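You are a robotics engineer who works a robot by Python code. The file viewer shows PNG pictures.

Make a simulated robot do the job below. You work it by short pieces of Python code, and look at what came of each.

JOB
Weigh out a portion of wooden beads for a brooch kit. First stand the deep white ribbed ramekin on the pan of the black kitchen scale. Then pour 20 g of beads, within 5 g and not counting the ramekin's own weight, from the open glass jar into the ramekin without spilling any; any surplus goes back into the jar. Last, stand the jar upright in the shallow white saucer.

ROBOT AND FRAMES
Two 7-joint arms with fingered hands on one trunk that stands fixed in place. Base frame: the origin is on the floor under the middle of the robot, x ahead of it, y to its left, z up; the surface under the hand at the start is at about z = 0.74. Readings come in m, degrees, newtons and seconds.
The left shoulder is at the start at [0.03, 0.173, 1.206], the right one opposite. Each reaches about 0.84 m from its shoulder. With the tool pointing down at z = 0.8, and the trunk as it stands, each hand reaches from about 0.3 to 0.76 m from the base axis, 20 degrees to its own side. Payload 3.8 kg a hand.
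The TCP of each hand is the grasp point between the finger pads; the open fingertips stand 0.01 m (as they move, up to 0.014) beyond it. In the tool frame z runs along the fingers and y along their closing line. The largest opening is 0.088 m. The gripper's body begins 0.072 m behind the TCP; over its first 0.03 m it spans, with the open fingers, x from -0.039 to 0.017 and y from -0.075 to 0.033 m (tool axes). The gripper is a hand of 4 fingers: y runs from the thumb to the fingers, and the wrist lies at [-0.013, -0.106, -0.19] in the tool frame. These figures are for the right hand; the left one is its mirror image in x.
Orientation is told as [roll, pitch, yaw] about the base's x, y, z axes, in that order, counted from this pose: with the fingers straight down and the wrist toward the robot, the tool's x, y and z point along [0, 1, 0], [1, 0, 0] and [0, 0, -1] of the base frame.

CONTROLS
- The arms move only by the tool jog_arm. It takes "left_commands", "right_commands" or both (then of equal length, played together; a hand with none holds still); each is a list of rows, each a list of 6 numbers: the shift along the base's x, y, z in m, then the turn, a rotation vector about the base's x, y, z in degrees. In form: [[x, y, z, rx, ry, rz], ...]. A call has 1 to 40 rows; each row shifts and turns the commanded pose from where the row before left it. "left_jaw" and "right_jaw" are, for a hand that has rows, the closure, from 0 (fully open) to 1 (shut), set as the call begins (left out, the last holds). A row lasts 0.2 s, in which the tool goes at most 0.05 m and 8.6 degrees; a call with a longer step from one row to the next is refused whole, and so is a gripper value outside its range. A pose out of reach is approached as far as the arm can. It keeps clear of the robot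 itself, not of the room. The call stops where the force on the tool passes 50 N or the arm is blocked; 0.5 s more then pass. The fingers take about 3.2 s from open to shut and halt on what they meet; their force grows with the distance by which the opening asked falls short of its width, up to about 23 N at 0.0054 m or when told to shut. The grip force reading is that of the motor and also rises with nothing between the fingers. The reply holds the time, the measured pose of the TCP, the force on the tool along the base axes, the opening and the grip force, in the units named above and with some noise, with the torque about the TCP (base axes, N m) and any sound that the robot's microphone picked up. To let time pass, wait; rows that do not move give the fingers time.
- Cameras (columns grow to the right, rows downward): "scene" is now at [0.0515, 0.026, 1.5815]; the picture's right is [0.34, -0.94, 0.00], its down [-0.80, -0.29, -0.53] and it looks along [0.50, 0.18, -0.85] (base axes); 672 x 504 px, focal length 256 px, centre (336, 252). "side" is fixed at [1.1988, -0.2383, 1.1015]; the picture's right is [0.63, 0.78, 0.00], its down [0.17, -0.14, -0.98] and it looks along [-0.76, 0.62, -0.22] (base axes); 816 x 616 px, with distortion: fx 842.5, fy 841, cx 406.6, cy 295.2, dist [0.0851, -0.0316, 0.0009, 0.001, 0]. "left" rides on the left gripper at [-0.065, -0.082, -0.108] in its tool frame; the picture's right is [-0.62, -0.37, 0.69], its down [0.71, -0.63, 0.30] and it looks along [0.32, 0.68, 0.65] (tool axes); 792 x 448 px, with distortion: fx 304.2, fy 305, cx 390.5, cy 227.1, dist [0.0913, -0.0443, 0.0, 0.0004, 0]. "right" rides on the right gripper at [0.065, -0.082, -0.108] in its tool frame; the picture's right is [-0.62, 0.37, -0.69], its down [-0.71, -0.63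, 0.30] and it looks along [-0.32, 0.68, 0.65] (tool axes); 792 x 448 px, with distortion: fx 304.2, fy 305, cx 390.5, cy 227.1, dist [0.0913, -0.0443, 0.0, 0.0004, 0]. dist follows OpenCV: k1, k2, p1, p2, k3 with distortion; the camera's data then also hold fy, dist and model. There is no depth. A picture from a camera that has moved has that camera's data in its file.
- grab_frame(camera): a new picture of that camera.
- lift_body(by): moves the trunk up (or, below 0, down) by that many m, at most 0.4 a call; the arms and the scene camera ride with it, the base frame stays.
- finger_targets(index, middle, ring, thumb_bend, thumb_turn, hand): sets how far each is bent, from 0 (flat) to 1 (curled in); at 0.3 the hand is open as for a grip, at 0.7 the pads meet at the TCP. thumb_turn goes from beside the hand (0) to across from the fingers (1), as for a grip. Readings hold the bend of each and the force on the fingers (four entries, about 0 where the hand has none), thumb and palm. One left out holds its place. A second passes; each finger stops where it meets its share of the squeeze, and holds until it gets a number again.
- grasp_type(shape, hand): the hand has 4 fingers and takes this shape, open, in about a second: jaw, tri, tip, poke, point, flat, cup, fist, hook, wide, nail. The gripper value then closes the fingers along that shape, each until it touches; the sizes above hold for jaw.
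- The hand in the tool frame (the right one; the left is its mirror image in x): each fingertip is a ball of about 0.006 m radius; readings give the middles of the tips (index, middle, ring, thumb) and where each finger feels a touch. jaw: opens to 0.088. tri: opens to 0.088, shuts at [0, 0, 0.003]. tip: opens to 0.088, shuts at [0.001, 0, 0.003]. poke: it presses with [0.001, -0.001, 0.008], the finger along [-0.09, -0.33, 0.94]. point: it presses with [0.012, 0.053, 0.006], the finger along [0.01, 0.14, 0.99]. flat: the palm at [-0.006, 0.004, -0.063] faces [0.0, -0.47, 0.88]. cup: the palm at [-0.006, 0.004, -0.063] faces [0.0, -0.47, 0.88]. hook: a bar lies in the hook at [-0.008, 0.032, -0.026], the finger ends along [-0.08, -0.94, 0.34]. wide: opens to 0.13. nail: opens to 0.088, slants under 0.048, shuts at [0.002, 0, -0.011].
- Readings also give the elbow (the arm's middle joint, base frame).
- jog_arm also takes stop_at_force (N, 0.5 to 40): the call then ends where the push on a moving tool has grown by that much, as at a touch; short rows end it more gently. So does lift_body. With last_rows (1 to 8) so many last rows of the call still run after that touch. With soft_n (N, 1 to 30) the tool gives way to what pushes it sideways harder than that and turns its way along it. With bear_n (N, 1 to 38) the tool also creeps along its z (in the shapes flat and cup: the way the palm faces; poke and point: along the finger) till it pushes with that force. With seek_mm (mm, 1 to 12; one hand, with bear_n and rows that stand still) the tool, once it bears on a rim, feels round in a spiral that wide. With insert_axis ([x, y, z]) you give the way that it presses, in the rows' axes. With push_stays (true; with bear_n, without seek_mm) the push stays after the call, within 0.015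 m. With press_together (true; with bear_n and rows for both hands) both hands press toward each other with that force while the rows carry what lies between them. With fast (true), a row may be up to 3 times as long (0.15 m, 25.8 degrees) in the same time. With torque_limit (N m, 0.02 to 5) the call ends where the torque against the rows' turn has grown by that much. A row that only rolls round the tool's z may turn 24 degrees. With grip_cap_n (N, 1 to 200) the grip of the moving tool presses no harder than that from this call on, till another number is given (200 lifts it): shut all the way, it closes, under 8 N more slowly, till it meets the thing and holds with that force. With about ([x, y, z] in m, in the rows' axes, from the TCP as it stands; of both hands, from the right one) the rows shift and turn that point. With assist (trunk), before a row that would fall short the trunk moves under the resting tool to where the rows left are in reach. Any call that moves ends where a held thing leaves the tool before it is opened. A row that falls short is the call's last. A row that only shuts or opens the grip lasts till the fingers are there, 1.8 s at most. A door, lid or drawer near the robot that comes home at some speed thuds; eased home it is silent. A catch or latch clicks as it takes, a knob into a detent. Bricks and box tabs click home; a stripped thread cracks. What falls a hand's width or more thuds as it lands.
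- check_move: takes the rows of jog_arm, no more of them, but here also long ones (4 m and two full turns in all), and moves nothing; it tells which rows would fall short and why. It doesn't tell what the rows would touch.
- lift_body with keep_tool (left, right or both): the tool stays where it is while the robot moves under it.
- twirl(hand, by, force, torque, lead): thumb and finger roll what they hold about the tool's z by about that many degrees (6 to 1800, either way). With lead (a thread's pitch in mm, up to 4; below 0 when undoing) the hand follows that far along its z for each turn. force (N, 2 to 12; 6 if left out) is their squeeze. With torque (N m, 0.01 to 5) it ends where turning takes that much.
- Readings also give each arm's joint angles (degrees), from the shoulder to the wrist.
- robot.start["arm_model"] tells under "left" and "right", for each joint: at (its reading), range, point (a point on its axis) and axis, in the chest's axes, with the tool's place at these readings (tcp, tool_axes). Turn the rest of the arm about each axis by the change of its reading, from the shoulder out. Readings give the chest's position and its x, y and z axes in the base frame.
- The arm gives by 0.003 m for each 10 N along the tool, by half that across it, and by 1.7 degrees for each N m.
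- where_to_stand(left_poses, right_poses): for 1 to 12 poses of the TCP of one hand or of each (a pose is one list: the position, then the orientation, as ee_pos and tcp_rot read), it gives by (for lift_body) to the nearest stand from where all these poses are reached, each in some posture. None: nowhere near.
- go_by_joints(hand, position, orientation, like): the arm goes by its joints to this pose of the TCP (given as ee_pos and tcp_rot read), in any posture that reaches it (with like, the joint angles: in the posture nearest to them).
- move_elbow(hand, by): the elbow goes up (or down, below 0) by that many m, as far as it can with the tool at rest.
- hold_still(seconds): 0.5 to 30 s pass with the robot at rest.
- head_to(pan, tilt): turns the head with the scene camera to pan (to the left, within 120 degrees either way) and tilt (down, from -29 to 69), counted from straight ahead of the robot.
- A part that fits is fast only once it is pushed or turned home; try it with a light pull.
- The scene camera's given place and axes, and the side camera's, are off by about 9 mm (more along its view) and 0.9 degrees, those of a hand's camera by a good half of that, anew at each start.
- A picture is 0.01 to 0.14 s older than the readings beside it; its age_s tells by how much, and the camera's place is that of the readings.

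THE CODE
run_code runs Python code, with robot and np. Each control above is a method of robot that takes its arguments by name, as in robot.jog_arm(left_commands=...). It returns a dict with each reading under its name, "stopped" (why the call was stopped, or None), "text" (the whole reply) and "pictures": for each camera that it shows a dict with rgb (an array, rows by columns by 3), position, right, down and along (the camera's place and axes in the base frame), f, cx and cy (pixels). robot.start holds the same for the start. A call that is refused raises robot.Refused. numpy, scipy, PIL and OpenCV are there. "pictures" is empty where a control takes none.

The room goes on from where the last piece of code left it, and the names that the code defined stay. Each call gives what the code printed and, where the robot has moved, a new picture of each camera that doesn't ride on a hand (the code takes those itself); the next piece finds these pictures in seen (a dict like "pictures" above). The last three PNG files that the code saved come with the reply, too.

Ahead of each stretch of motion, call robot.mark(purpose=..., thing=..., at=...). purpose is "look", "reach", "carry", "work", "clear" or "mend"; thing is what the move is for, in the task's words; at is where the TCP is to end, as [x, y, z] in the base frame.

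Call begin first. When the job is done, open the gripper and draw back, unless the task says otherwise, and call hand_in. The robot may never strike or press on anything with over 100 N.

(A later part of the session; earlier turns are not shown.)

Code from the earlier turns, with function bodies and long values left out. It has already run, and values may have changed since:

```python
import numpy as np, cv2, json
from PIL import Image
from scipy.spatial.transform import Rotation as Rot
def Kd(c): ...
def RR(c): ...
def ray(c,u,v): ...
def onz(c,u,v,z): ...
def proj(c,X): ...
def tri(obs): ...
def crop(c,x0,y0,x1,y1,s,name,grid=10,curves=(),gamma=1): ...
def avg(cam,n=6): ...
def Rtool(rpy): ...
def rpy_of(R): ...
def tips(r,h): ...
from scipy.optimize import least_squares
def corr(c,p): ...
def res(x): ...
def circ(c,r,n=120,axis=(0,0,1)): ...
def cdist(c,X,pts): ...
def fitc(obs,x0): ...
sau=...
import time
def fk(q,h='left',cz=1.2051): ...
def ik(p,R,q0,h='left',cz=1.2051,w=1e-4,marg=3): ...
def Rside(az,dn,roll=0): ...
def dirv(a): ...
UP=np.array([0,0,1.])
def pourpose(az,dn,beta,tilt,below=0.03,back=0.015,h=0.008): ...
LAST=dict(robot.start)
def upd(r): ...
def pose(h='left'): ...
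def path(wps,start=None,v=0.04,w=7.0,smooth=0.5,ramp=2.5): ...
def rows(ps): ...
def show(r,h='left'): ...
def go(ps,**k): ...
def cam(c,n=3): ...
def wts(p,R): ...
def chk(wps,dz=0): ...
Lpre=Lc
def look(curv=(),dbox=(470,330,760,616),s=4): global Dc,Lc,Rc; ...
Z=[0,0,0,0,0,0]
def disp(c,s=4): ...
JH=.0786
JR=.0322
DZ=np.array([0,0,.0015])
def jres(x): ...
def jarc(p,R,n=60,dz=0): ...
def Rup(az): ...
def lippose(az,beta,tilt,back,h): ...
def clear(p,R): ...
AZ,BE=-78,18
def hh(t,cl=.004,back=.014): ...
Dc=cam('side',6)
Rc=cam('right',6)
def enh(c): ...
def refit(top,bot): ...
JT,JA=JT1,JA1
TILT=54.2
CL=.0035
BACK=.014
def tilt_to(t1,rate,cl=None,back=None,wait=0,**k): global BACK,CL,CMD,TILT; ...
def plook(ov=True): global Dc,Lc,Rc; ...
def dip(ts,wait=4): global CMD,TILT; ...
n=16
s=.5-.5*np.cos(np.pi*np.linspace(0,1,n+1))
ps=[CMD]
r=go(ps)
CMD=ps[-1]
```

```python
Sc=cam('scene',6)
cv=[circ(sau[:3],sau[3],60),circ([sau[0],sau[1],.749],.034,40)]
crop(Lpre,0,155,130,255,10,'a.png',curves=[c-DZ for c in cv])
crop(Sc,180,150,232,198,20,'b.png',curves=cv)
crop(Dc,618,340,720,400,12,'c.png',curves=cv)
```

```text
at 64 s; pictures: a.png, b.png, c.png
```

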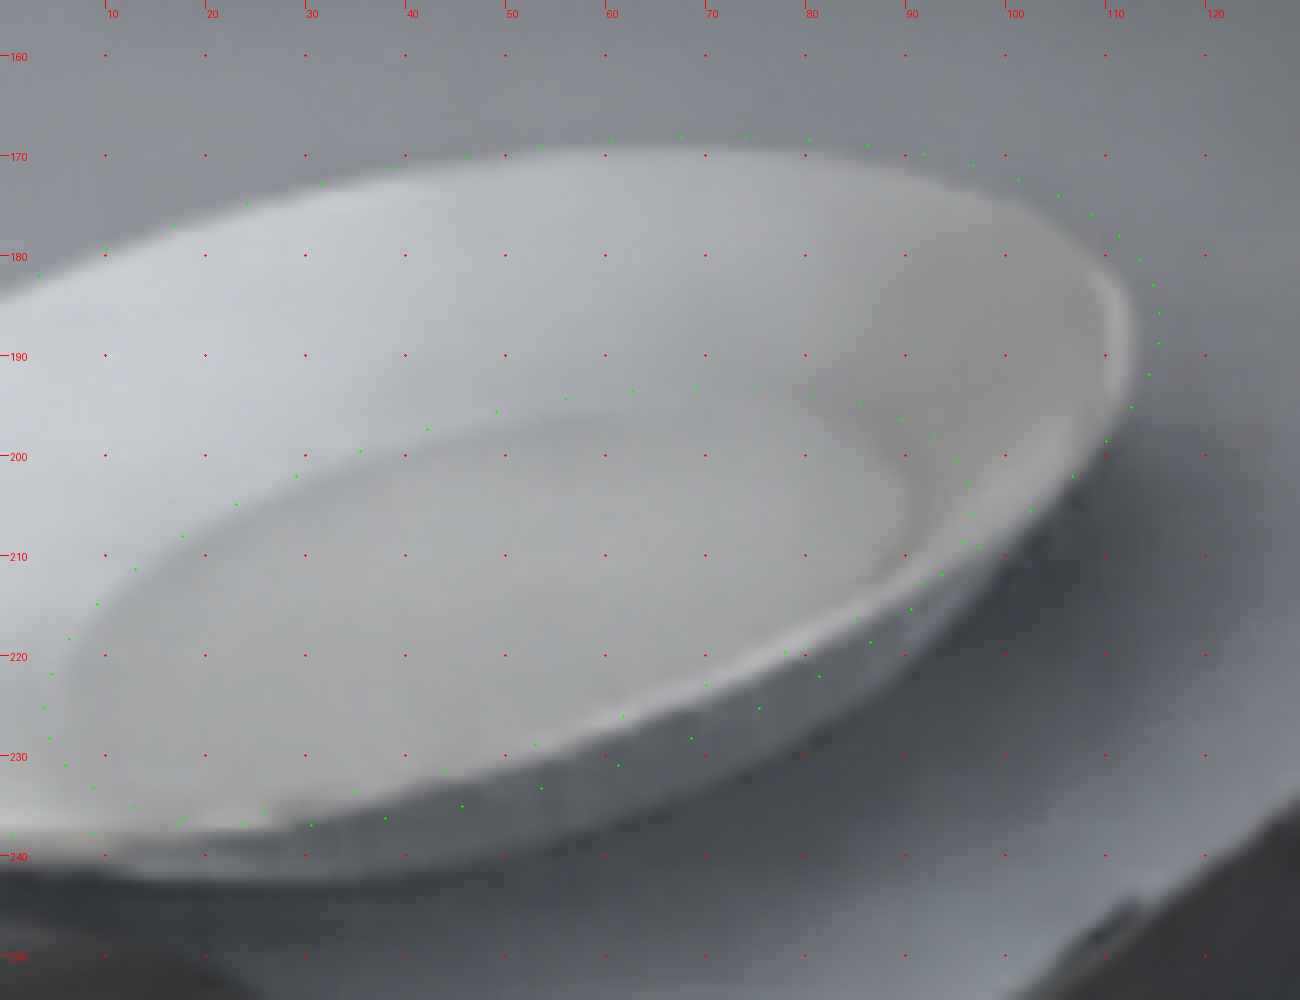

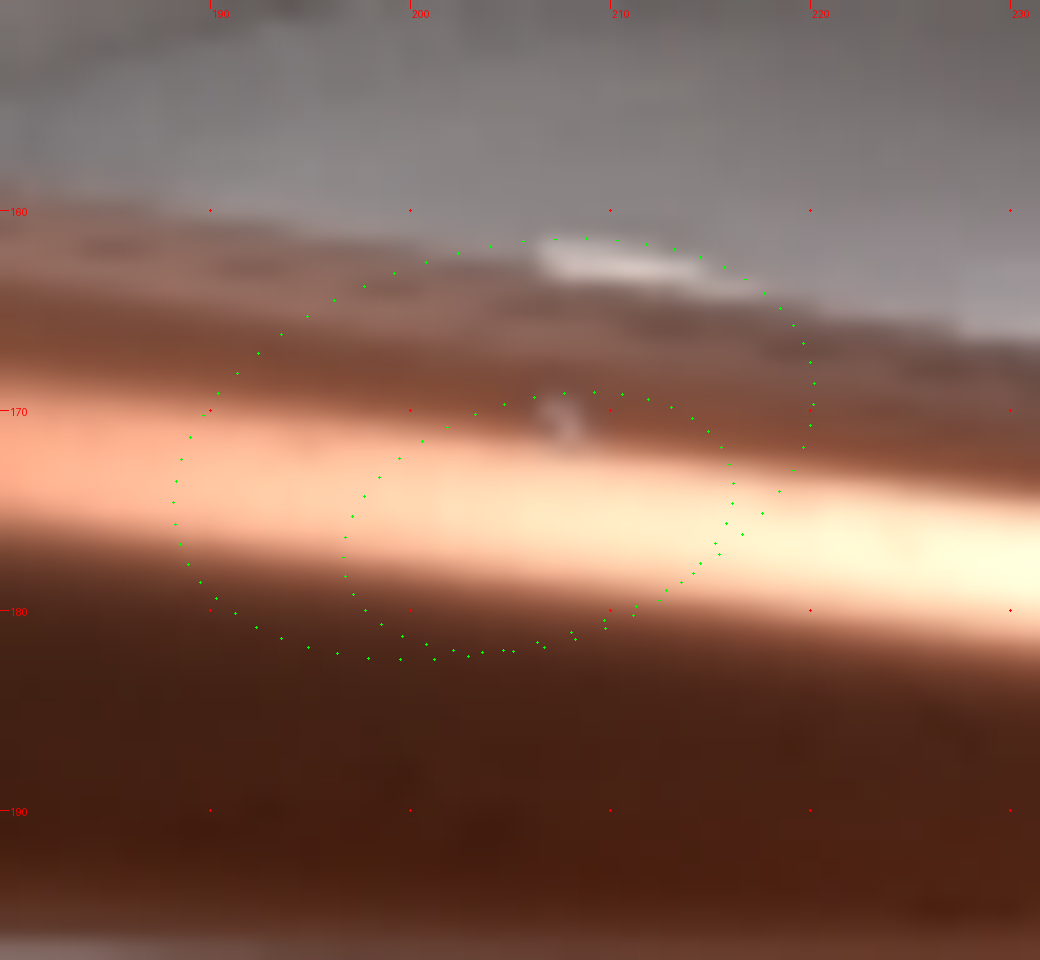

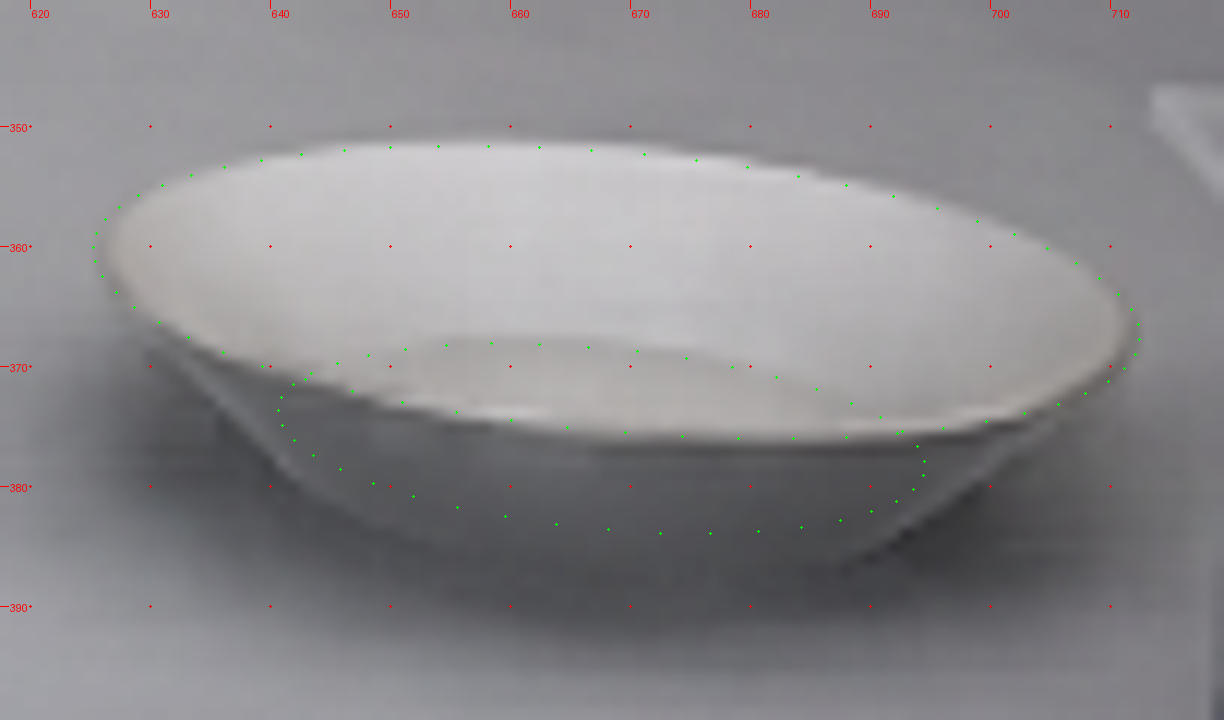

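```python
def Rup(az):
    R=Rside(az,24); a=R@JA; c=np.cross(a,UP); return Rot.from_rotvec(c/np.linalg.norm(c)*np.arccos(a[2])).as_matrix()@R
SA=np.array([.5705,.711,.748])
def stand(c,az):
    R=Rup(az); return np.array(c)-R@(JT-JH*JA),R
AS=-5
p,R=pose()
ps=path([([.532,.262,.885],lippose(-70,BE,8,0,0)[1]),([.555,.48,.895],Rup(-35)),stand(SA+[-.002,-.02,.088],AS-2),stand(SA+[0,0,.032],AS)],start=CMD,v=.03,w=6,smooth=.7,ramp=3)
q=np.array(LAST['left_joint angles']); sp=np.array([.334,.484,.84])
def segd(a,b,c): t=np.clip((c-a)@(b-a)/((b-a)@(b-a)),0,1); return a+t*(b-a)-c
for pp,RRr in ps+[stand(SA,AS)]:
    q[2]=75; q,e1,e2=ik(pp,RRr,q,cz=1.005); pts=fk(q,cz=1.005)[2]
    print(pp.round(3),round(np.degrees(np.arccos(min(1,(RRr@JA)[2]))),1),clear(pp,RRr)[0].round(3),'elbow',pts[3].round(2),'spool',segd(pts[3],pts[5],sp).round(3),round(e1,4))
print(robot.check_move(left_commands=rows(ps+[stand(SA,AS)]))['text'])
```

```text
[0.529 0.229 0.854] 38.0 0.011 elbow [0.16 0.44 1.14] spool [ 0.012 -0.165  0.177] 0.0
[0.529 0.229 0.855] 37.5 0.011 elbow [0.16 0.44 1.13] spool [ 0.008 -0.161  0.179] 0.0
[0.53  0.232 0.858] 34.6 0.014 elbow [0.15 0.45 1.13] spool [ 0.006 -0.152  0.177] 0.0
[0.53  0.238 0.863] 29.4 0.019 elbow [0.14 0.46 1.11] spool [ 0.007 -0.141  0.172] 0.0
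[0.531 0.244 0.869] 23.7 0.022 elbow [0.13 0.46 1.11] spool [ 0.01  -0.13   0.166] 0.0
[0.531 0.251 0.875] 18.0 0.026 elbow [0.12 0.47 1.1 ] spool [ 0.014 -0.121  0.16 ] 0.0
[0.532 0.258 0.88 ] 12.6 0.031 elbow [0.12 0.47 1.09] spool [ 0.018 -0.111  0.153] 0.0
[0.533 0.273 0.885] 8.6 0.044 elbow [0.11 0.48 1.09] spool [ 0.021 -0.1    0.147] 0.0
[0.536 0.299 0.887] 6.8 0.065 elbow [0.09 0.48 1.07] spool [ 0.022 -0.087  0.142] 0.0
[0.539 0.328 0.888] 5.6 0.092 elbow [0.08 0.49 1.06] spool [ 0.023 -0.072  0.138] 0.0
[0.542 0.357 0.889] 4.6 0.12 elbow [0.07 0.49 1.05] spool [ 0.021 -0.057  0.136] 0.0
[0.545 0.386 0.891] 3.5 0.147 elbow [0.06 0.49 1.04] spool [ 0.019 -0.042  0.135] 0.0
[0.548 0.416 0.892] 2.4 0.175 elbow [0.06 0.49 1.03] spool [ 0.017 -0.027  0.134] 0.0
[0.551 0.445 0.893] 1.3 0.204 elbow [0.06 0.5  1.03] spool [ 0.017 -0.012  0.134] 0.0
[0.554 0.474 0.894] 0.4 0.232 elbow [0.06 0.5  1.02] spool [0.018 0.002 0.133] 0.0
[0.556 0.504 0.894] 0.1 0.261 elbow [0.06 0.5  1.02] spool [0.02  0.017 0.133] 0.0
[0.558 0.533 0.893] 0.0 0.29 elbow [0.06 0.5  1.02] spool [0.019 0.033 0.132] 0.0
[0.56  0.563 0.892] 0.0 0.319 elbow [0.07 0.49 1.02] spool [0.016 0.048 0.132] 0.0
[0.562 0.592 0.891] 0.0 0.348 elbow [0.07 0.49 1.02] spool [0.011 0.062 0.133] 0.0
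[0.564 0.621 0.89 ] 0.0 0.377 elbow [0.08 0.49 1.02] spool [0.005 0.074 0.134] 0.0
[0.566 0.651 0.889] 0.0 0.406 elbow [0.09 0.49 1.02] spool [-0.003  0.084  0.135] 0.0
[0.568 0.678 0.885] 0.0 0.433 elbow [0.11 0.49 1.01] spool [-0.011  0.09   0.134] 0.0
[0.569 0.697 0.87 ] 0.0 0.452 elbow [0.12 0.48 1.  ] spool [-0.019  0.092  0.122] 0.0
[0.57  0.708 0.847] 0.0 0.462 elbow [0.13 0.48 0.98] spool [-0.024  0.091  0.103] 0.0
[0.57  0.713 0.833] 0.0 0.467 elbow [0.13 0.48 0.97] spool [-0.028  0.09   0.092] 0.0
[0.571 0.714 0.831] 0.0 0.468 elbow [0.13 0.48 0.97] spool [-0.028  0.089  0.09 ] 0.0
[0.571 0.714 0.799] 0.0 0.468 elbow [0.14 0.47 0.95] spool [-0.032  0.084  0.062] 0.0
every row is in reach
left fingertips at the last pose, as now bent (base frame): [[0.58, 0.745, 0.801], [0.573, 0.746, 0.788], [0.563, 0.744, 0.778], [0.573, 0.673, 0.796]]
at 64 s; pictures: scene, side
```

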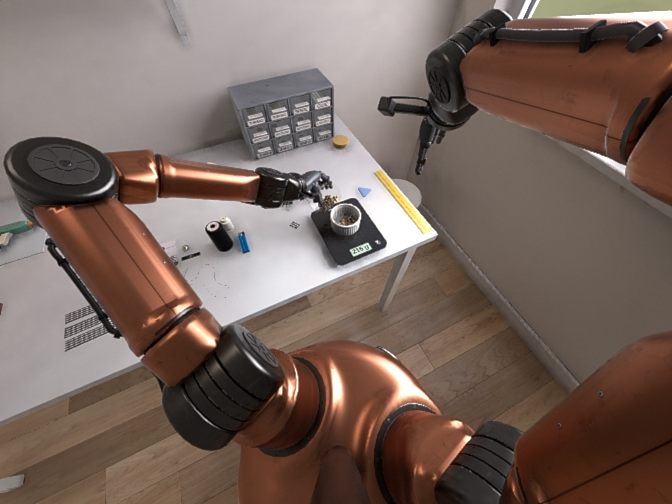

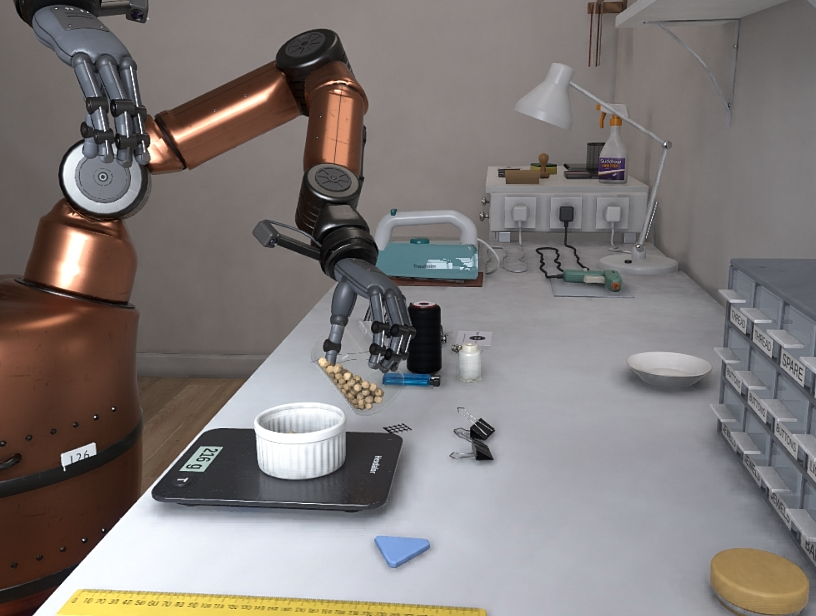

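```python
robot.mark(purpose="carry",thing="glass jar to the shallow white saucer",at=[float(x) for x in stand(SA,AS)[0]])
r=go(ps); CMD=ps[-1]; show(r); time.sleep(.5)
Lc=cam('left',6);Dc=cam('side',6);Sc=cam('scene',6); p,R=pose()
cv=[circ([SA[0],SA[1],.765],.0548,60),circ(SA,.0315,40)]+jarc(p,R,40)
crop(enh(Lc),260,180,520,448,5,'a.png',curves=cv,gamma=.8)
crop(enh(Dc),610,275,730,395,10,'b.png',curves=[c+DZ for c in cv])
```

```text
stopped: None
clock: 69.3
left_ee_pos: [0.5709, 0.7162, 0.8296]
left_tcp_rot: [-59.8, -2.5, 84.7]
left_force: [0.8, -0.5, -3.0]
left_wrist_torque: [0.02, 0.01, -0.05]
left_finger_gap: 0.0644
left_grip_force: 22.0
left_shape: wide
left_bend: [0.46, 0.47, 0.5, 0.36, 0.98]
left_finger forces: [8.7, 10.1, 3.7, 0.0, 21.5, 0.1]
left_fingertips: [[-0.0042, 0.0305, 0.0035], [0.01, 0.031, 0.0046], [0.0232, 0.0277, -0.0003], [-0.0023, -0.041, 0.0038]]
left_touch: [[-0.0036, 0.0273, 0.0034], [0.0106, 0.0284, 0.0035], [0.0232, 0.0249, 0.0009], [-0.0021, -0.0371, 0.0042]]
left_joint angles: [76.3, 73.9, 70.3, 54.7, 38.3, -15.6, -49.1]
left_elbow: [0.1365, 0.4774, 0.9791]
left joints allow a turn about the tool's z of: [50.0, -50.0]
trunk travel left (down, up): [-0.012, 0.578]
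chest position: [0.0005, 0.0009, 1.006]
at 70 s; pictures: scene, side, a.png, b.png
```

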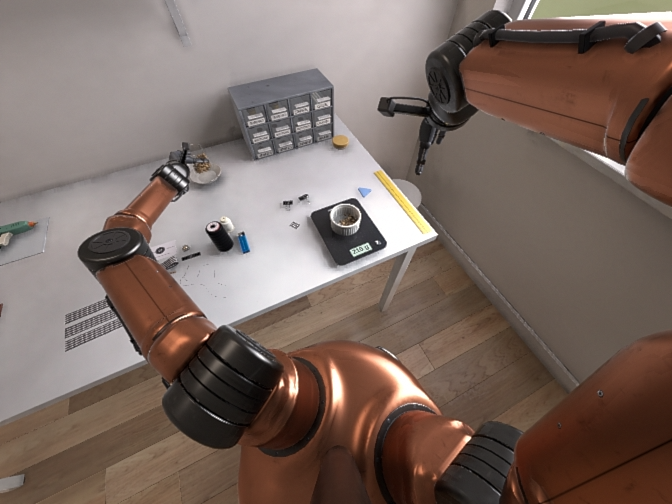

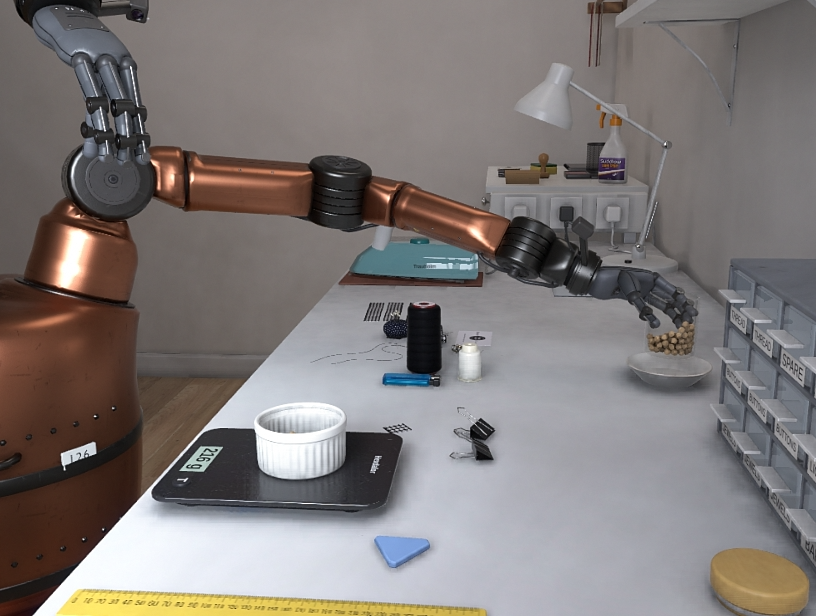

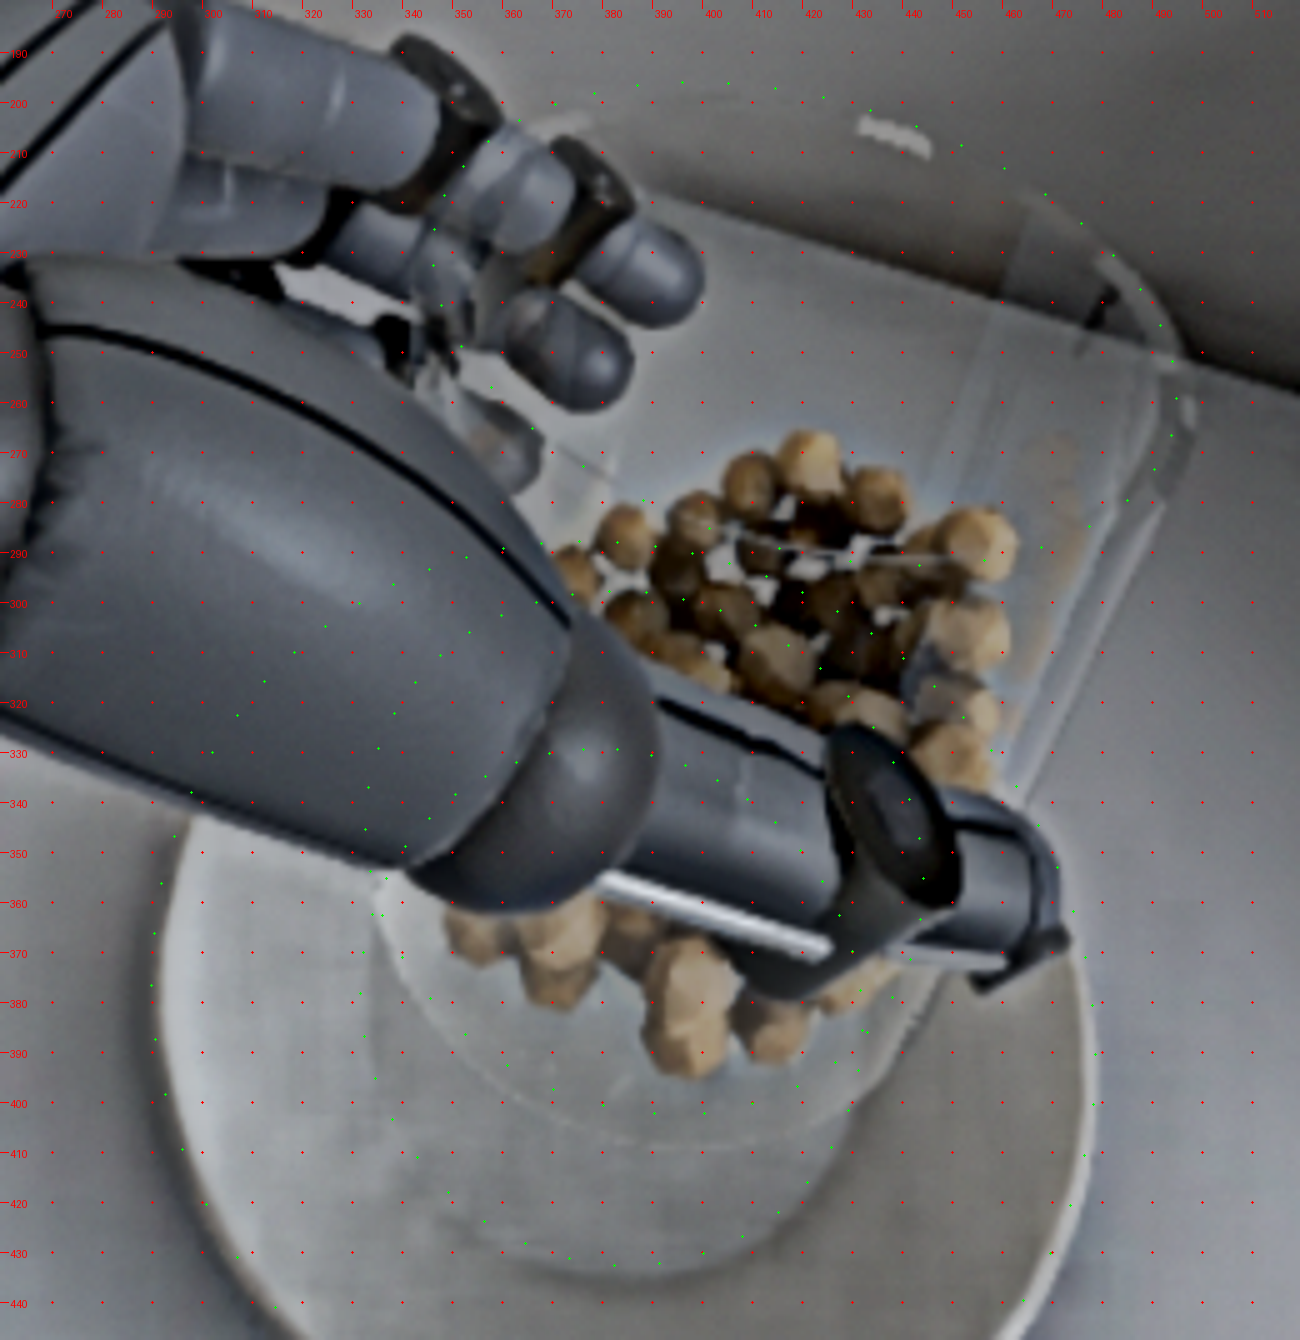

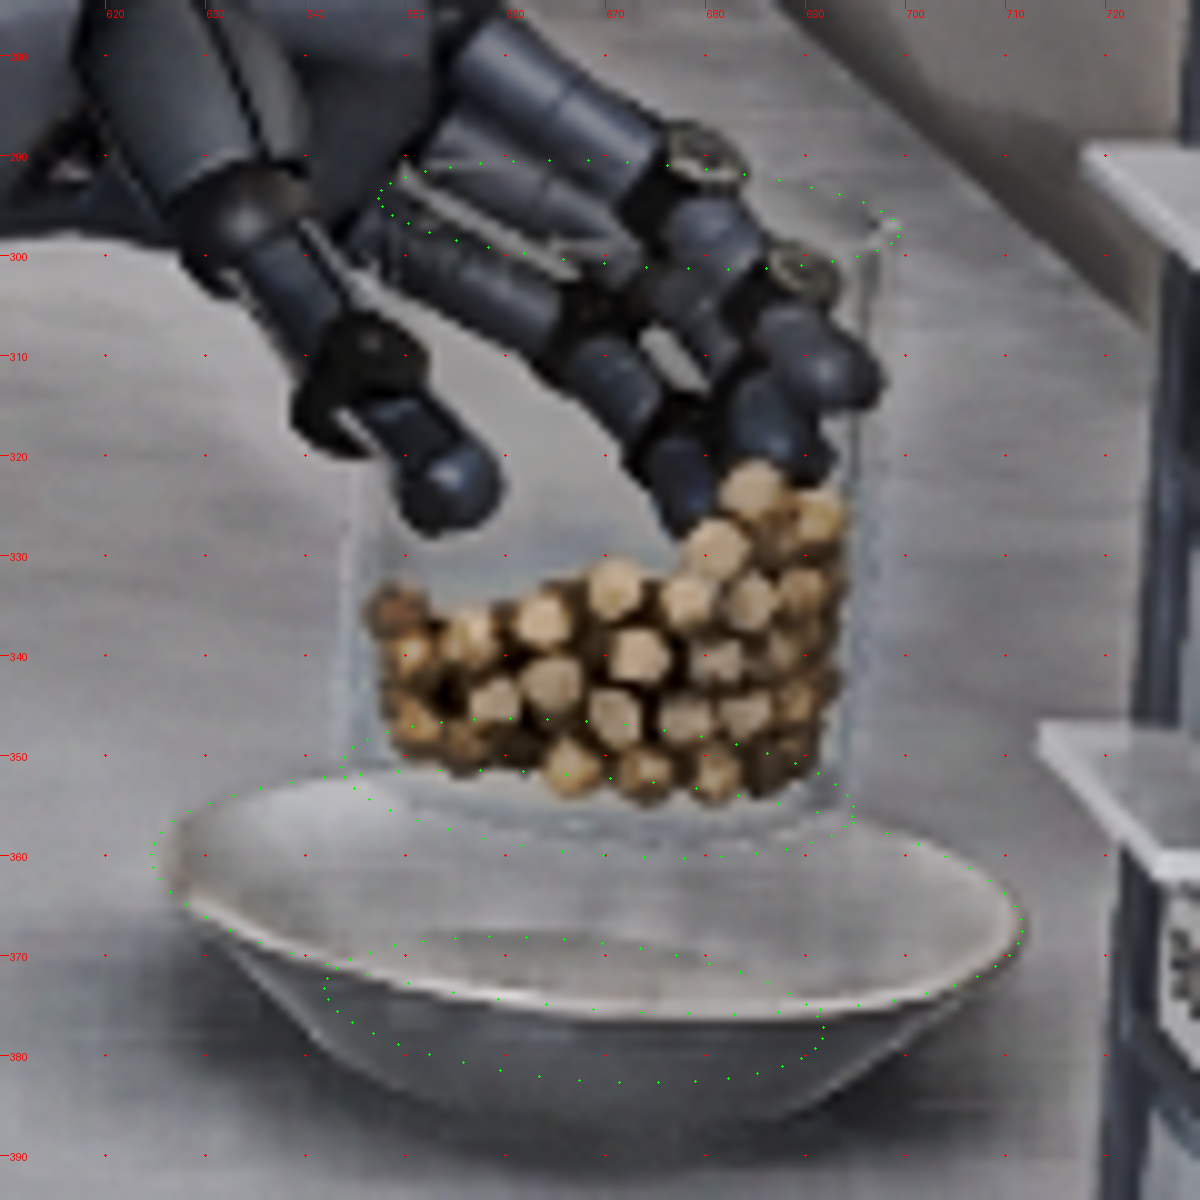

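```python
JT2,JA2=refit([(Lc,0,[(372,204),(438,206.5),(483,235),(493,249),(498.5,264),(445,291.5),(425,290),(408,287),(375,271),(344,228)]),(Dc,DZ,[(699,297)])],
 [(Lc,0,[(335,360),(345,381),(362,398),(385,408),(400,409.3),(420,405),(435,395),(445,380)]),(Dc,DZ,[(643,350),(675,360),(694.5,355.5),(660,358)])])
p,R=pose(); jbot=p+R@(JT2-JH*JA2); print('jar bottom',jbot,'axis',R@JA2)
def f(x):
    return np.r_[cdist(Lc,circ(x[:3],x[3]),[(297,344),(290.5,378),(294,408),(305,430),(320,447),(474.5,369),(479,395),(474,425),(464,447)]),
     cdist(Dc,circ(x[:3]+DZ,x[3]),[(626,360),(640,352.5),(660,351),(690,354.7),(705,360),(712.3,367),(700,375),(677,376.7),(650,373.5),(633,367.5)]),
     cdist(Lc,circ([x[0],x[1],x[4]],x[5]),[(350,423),(370,433),(390,434.5),(410,427),(423,414),(430,401),(333,385)]),
     cdist(Dc,circ(np.array([x[0],x[1],x[4]])+DZ,x[5]),[(660,367.5),(675,369),(685,372)])]
s=least_squares(f,[.5705,.711,.765,.0548,.748,.0315],x_scale=.01,loss='soft_l1'); print(s.x,np.sqrt(np.mean(s.fun**2)))
SA2=np.array([s.x[0],s.x[1],s.x[4]]); print('move',SA2-jbot)
```

```text
shift [-0.0004 -0.0006 -0.0003] turn [-2.2843 -0.2429  0.0157] 1.1891309596613961
jar bottom [0.5705 0.7093 0.7783] axis [0.0025 0.0412 0.9991]
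[0.5702 0.7098 0.765  0.0546 0.7483 0.0313] 1.015004100943465
move [-0.0003  0.0005 -0.03  ]
at 70 s; pictures: none, as the robot has not moved
```

```python
dR=Rot.from_rotvec([1.6,0,0],degrees=True).as_matrix()
pt=jbot+dR@(p-jbot)+[-.0003,.0005,-.025]
rw=rows(path([(pt,dR@R)],start=(p,R),v=.005,ramp=1))+[[0,0,-d,0,0,0] for d in(.002,.0015,.001,.001,.001,.001)]
r=upd(robot.jog_arm(left_commands=rw,stop_at_force=4)); show(r)
Lc=cam('left',4);Dc=cam('side',4)
crop(enh(Lc),260,180,520,448,4,'a.png',grid=0,gamma=.8)
crop(Dc,610,285,730,405,8,'b.png',grid=0)
print(tips(r,'left'))
```

```text
stopped: None
clock: 72.3
left_ee_pos: [0.5714, 0.7144, 0.7985]
left_tcp_rot: [-60.1, -4.0, 84.8]
left_force: [-1.1, 0.6, 0.8]
left_wrist_torque: [0.08, 0.07, 0.0]
left_finger_gap: 0.0644
left_grip_force: 21.8
left_shape: wide
left_bend: [0.46, 0.47, 0.5, 0.36, 0.98]
left_finger forces: [8.5, 10.1, 3.9, 0.1, 21.2, 0.0]
left_fingertips: [[-0.0042, 0.0305, 0.0035], [0.01, 0.031, 0.0046], [0.0232, 0.0277, -0.0003], [-0.0023, -0.041, 0.0038]]
left_touch: [[-0.0041, 0.0282, 0.0045], [0.011, 0.0276, 0.0037], [0.0232, 0.025, 0.0016], [-0.0016, -0.0371, 0.0041]]
left_joint angles: [76.3, 79.9, 74.8, 52.3, 28.0, -15.0, -47.1]
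left_elbow: [0.1378, 0.4727, 0.9488]
left joints allow a turn about the tool's z of: [40.0, -50.0]
trunk travel left (down, up): [-0.012, 0.578]
chest position: [0.0002, 0.0006, 1.0061]
[[0.5793 0.7441 0.8025]
 [0.5733 0.746  0.7897]
 [0.5623 0.7444 0.7805]
 [0.5721 0.6733 0.7957]]
at 72 s; pictures: scene, side, a.png, b.png
```

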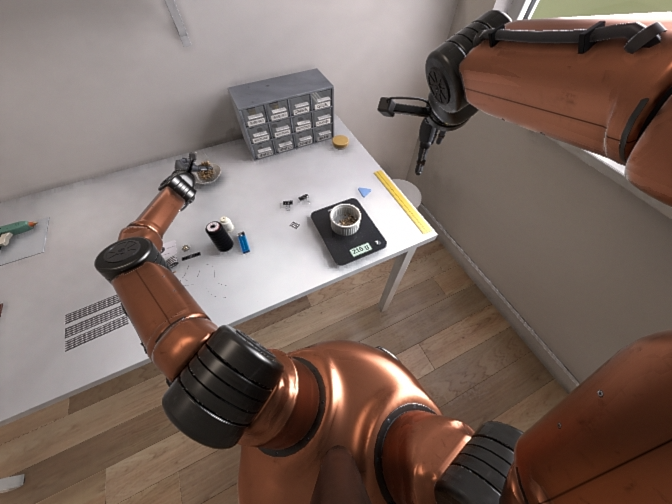

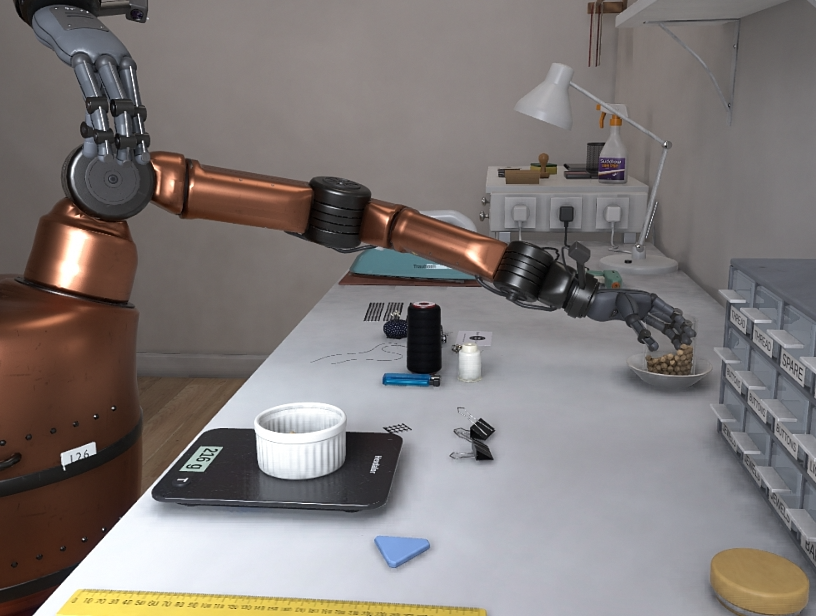

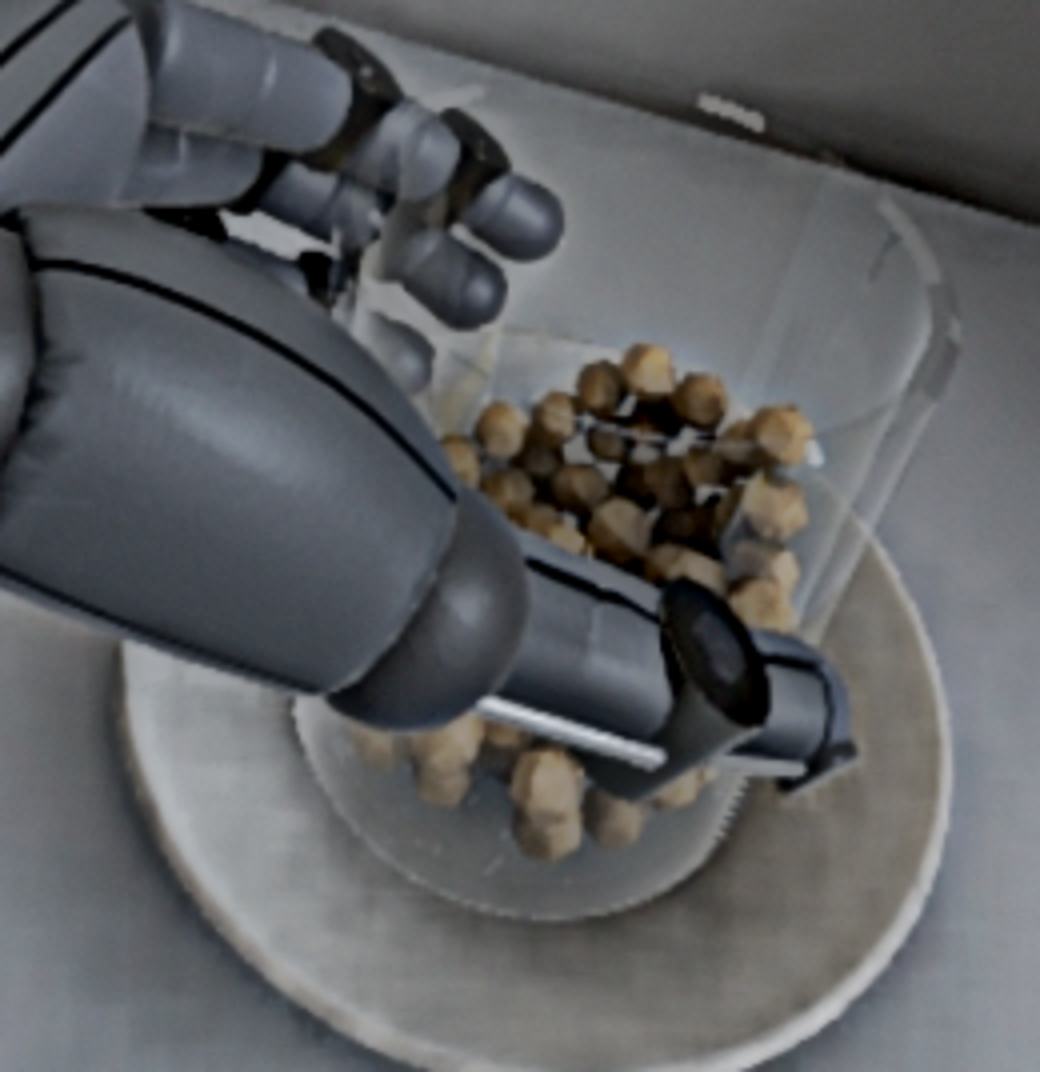

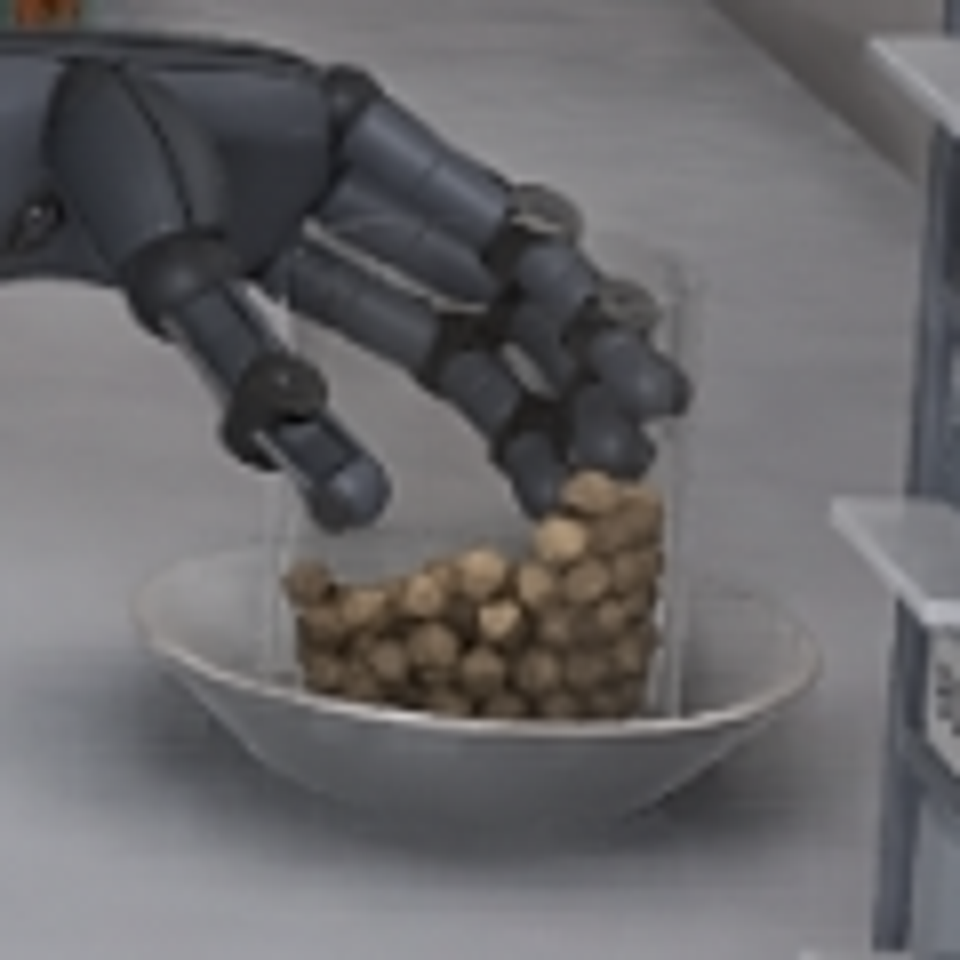

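```python
p,R=pose()
END=p-0.11*dirv(AS)+[-.01,-.02,.115]
ps=path([(p-0.055*dirv(AS)+[0,-.002,.045],R),(END,R)],v=.022,smooth=.6)
c=robot.check_move(left_commands=rows(ps))['text'];print(c)
robot.mark(purpose="clear",thing="glass jar in the saucer",at=[float(x) for x in END])
r=upd(robot.jog_arm(left_commands=[Z],left_jaw=0.2)); print(r['stopped'],r['left_finger_gap'],r['left_finger forces'],r['left_fingertips'])
if r['left_finger_gap']>0.09 and max(r['left_finger forces'])<.5 and c.startswith('every'):
    r=go(ps); show(r)
time.sleep(1)
Lc=cam('left',4);Dc=cam('side',6);Rc=cam('right',4);Sc=cam('scene',6)
cv=[circ(SA2,JR,40),circ(SA2+[0,0,JH],JR,40)]
crop(Lc,0,0,792,448,2,'a.png',grid=0,gamma=.8,curves=cv)
crop(enh(Dc),610,285,730,405,8,'b.png',grid=0,curves=[c+DZ for c in cv])
A=crop(Rc,0,0,340,448,2,'/tmp/x.jpg',grid=0); B=crop(Sc,130,110,450,334,4,'/tmp/x.jpg',grid=0)
im=Image.new('RGB',(1960,896)); im.paste(A,(0,0)); im.paste(B,(680,0)); im.save('c.png')
```

```text
every row is in reach
left fingertips at the last pose, as now bent (base frame): [[0.46, 0.734, 0.915], [0.453, 0.735, 0.903], [0.442, 0.734, 0.893], [0.452, 0.662, 0.909]]
None 0.102 [0.0, 0.0, 0.0, 0.1, 0.0, 0.0] [[-0.0048, 0.058, -0.0018], [0.0104, 0.0574, -0.0002], [0.024, 0.0571, -0.0048], [-0.0005, -0.0585, -0.0032]]
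stopped: None
clock: 76.6
left_ee_pos: [0.4509, 0.7037, 0.9121]
left_tcp_rot: [-60.2, -3.7, 84.8]
left_force: [-0.7, -0.6, 0.0]
left_wrist_torque: [0.01, -0.02, 0.0]
left_finger_gap: 0.1019
left_grip_force: 0.2
left_shape: wide
left_bend: [0.25, 0.24, 0.24, 0.02, 1.0]
left_finger forces: [0.0, 0.0, 0.1, 0.0, 0.1, 0.0]
left_fingertips: [[-0.0048, 0.058, -0.0018], [0.0104, 0.0574, -0.0002], [0.024, 0.0571, -0.0048], [-0.0005, -0.0585, -0.0032]]
left_joint angles: [103.0, 61.6, 81.7, 87.6, 35.7, -21.8, -42.2]
left_elbow: [0.0014, 0.4934, 1.0449]
left joints allow a turn about the tool's z of: [100.0, -100.0]
trunk travel left (down, up): [-0.012, 0.578]
chest position: [-0.0002, 0.0009, 1.0047]
at 77 s; pictures: scene, side, a.png, b.png, c.png
```

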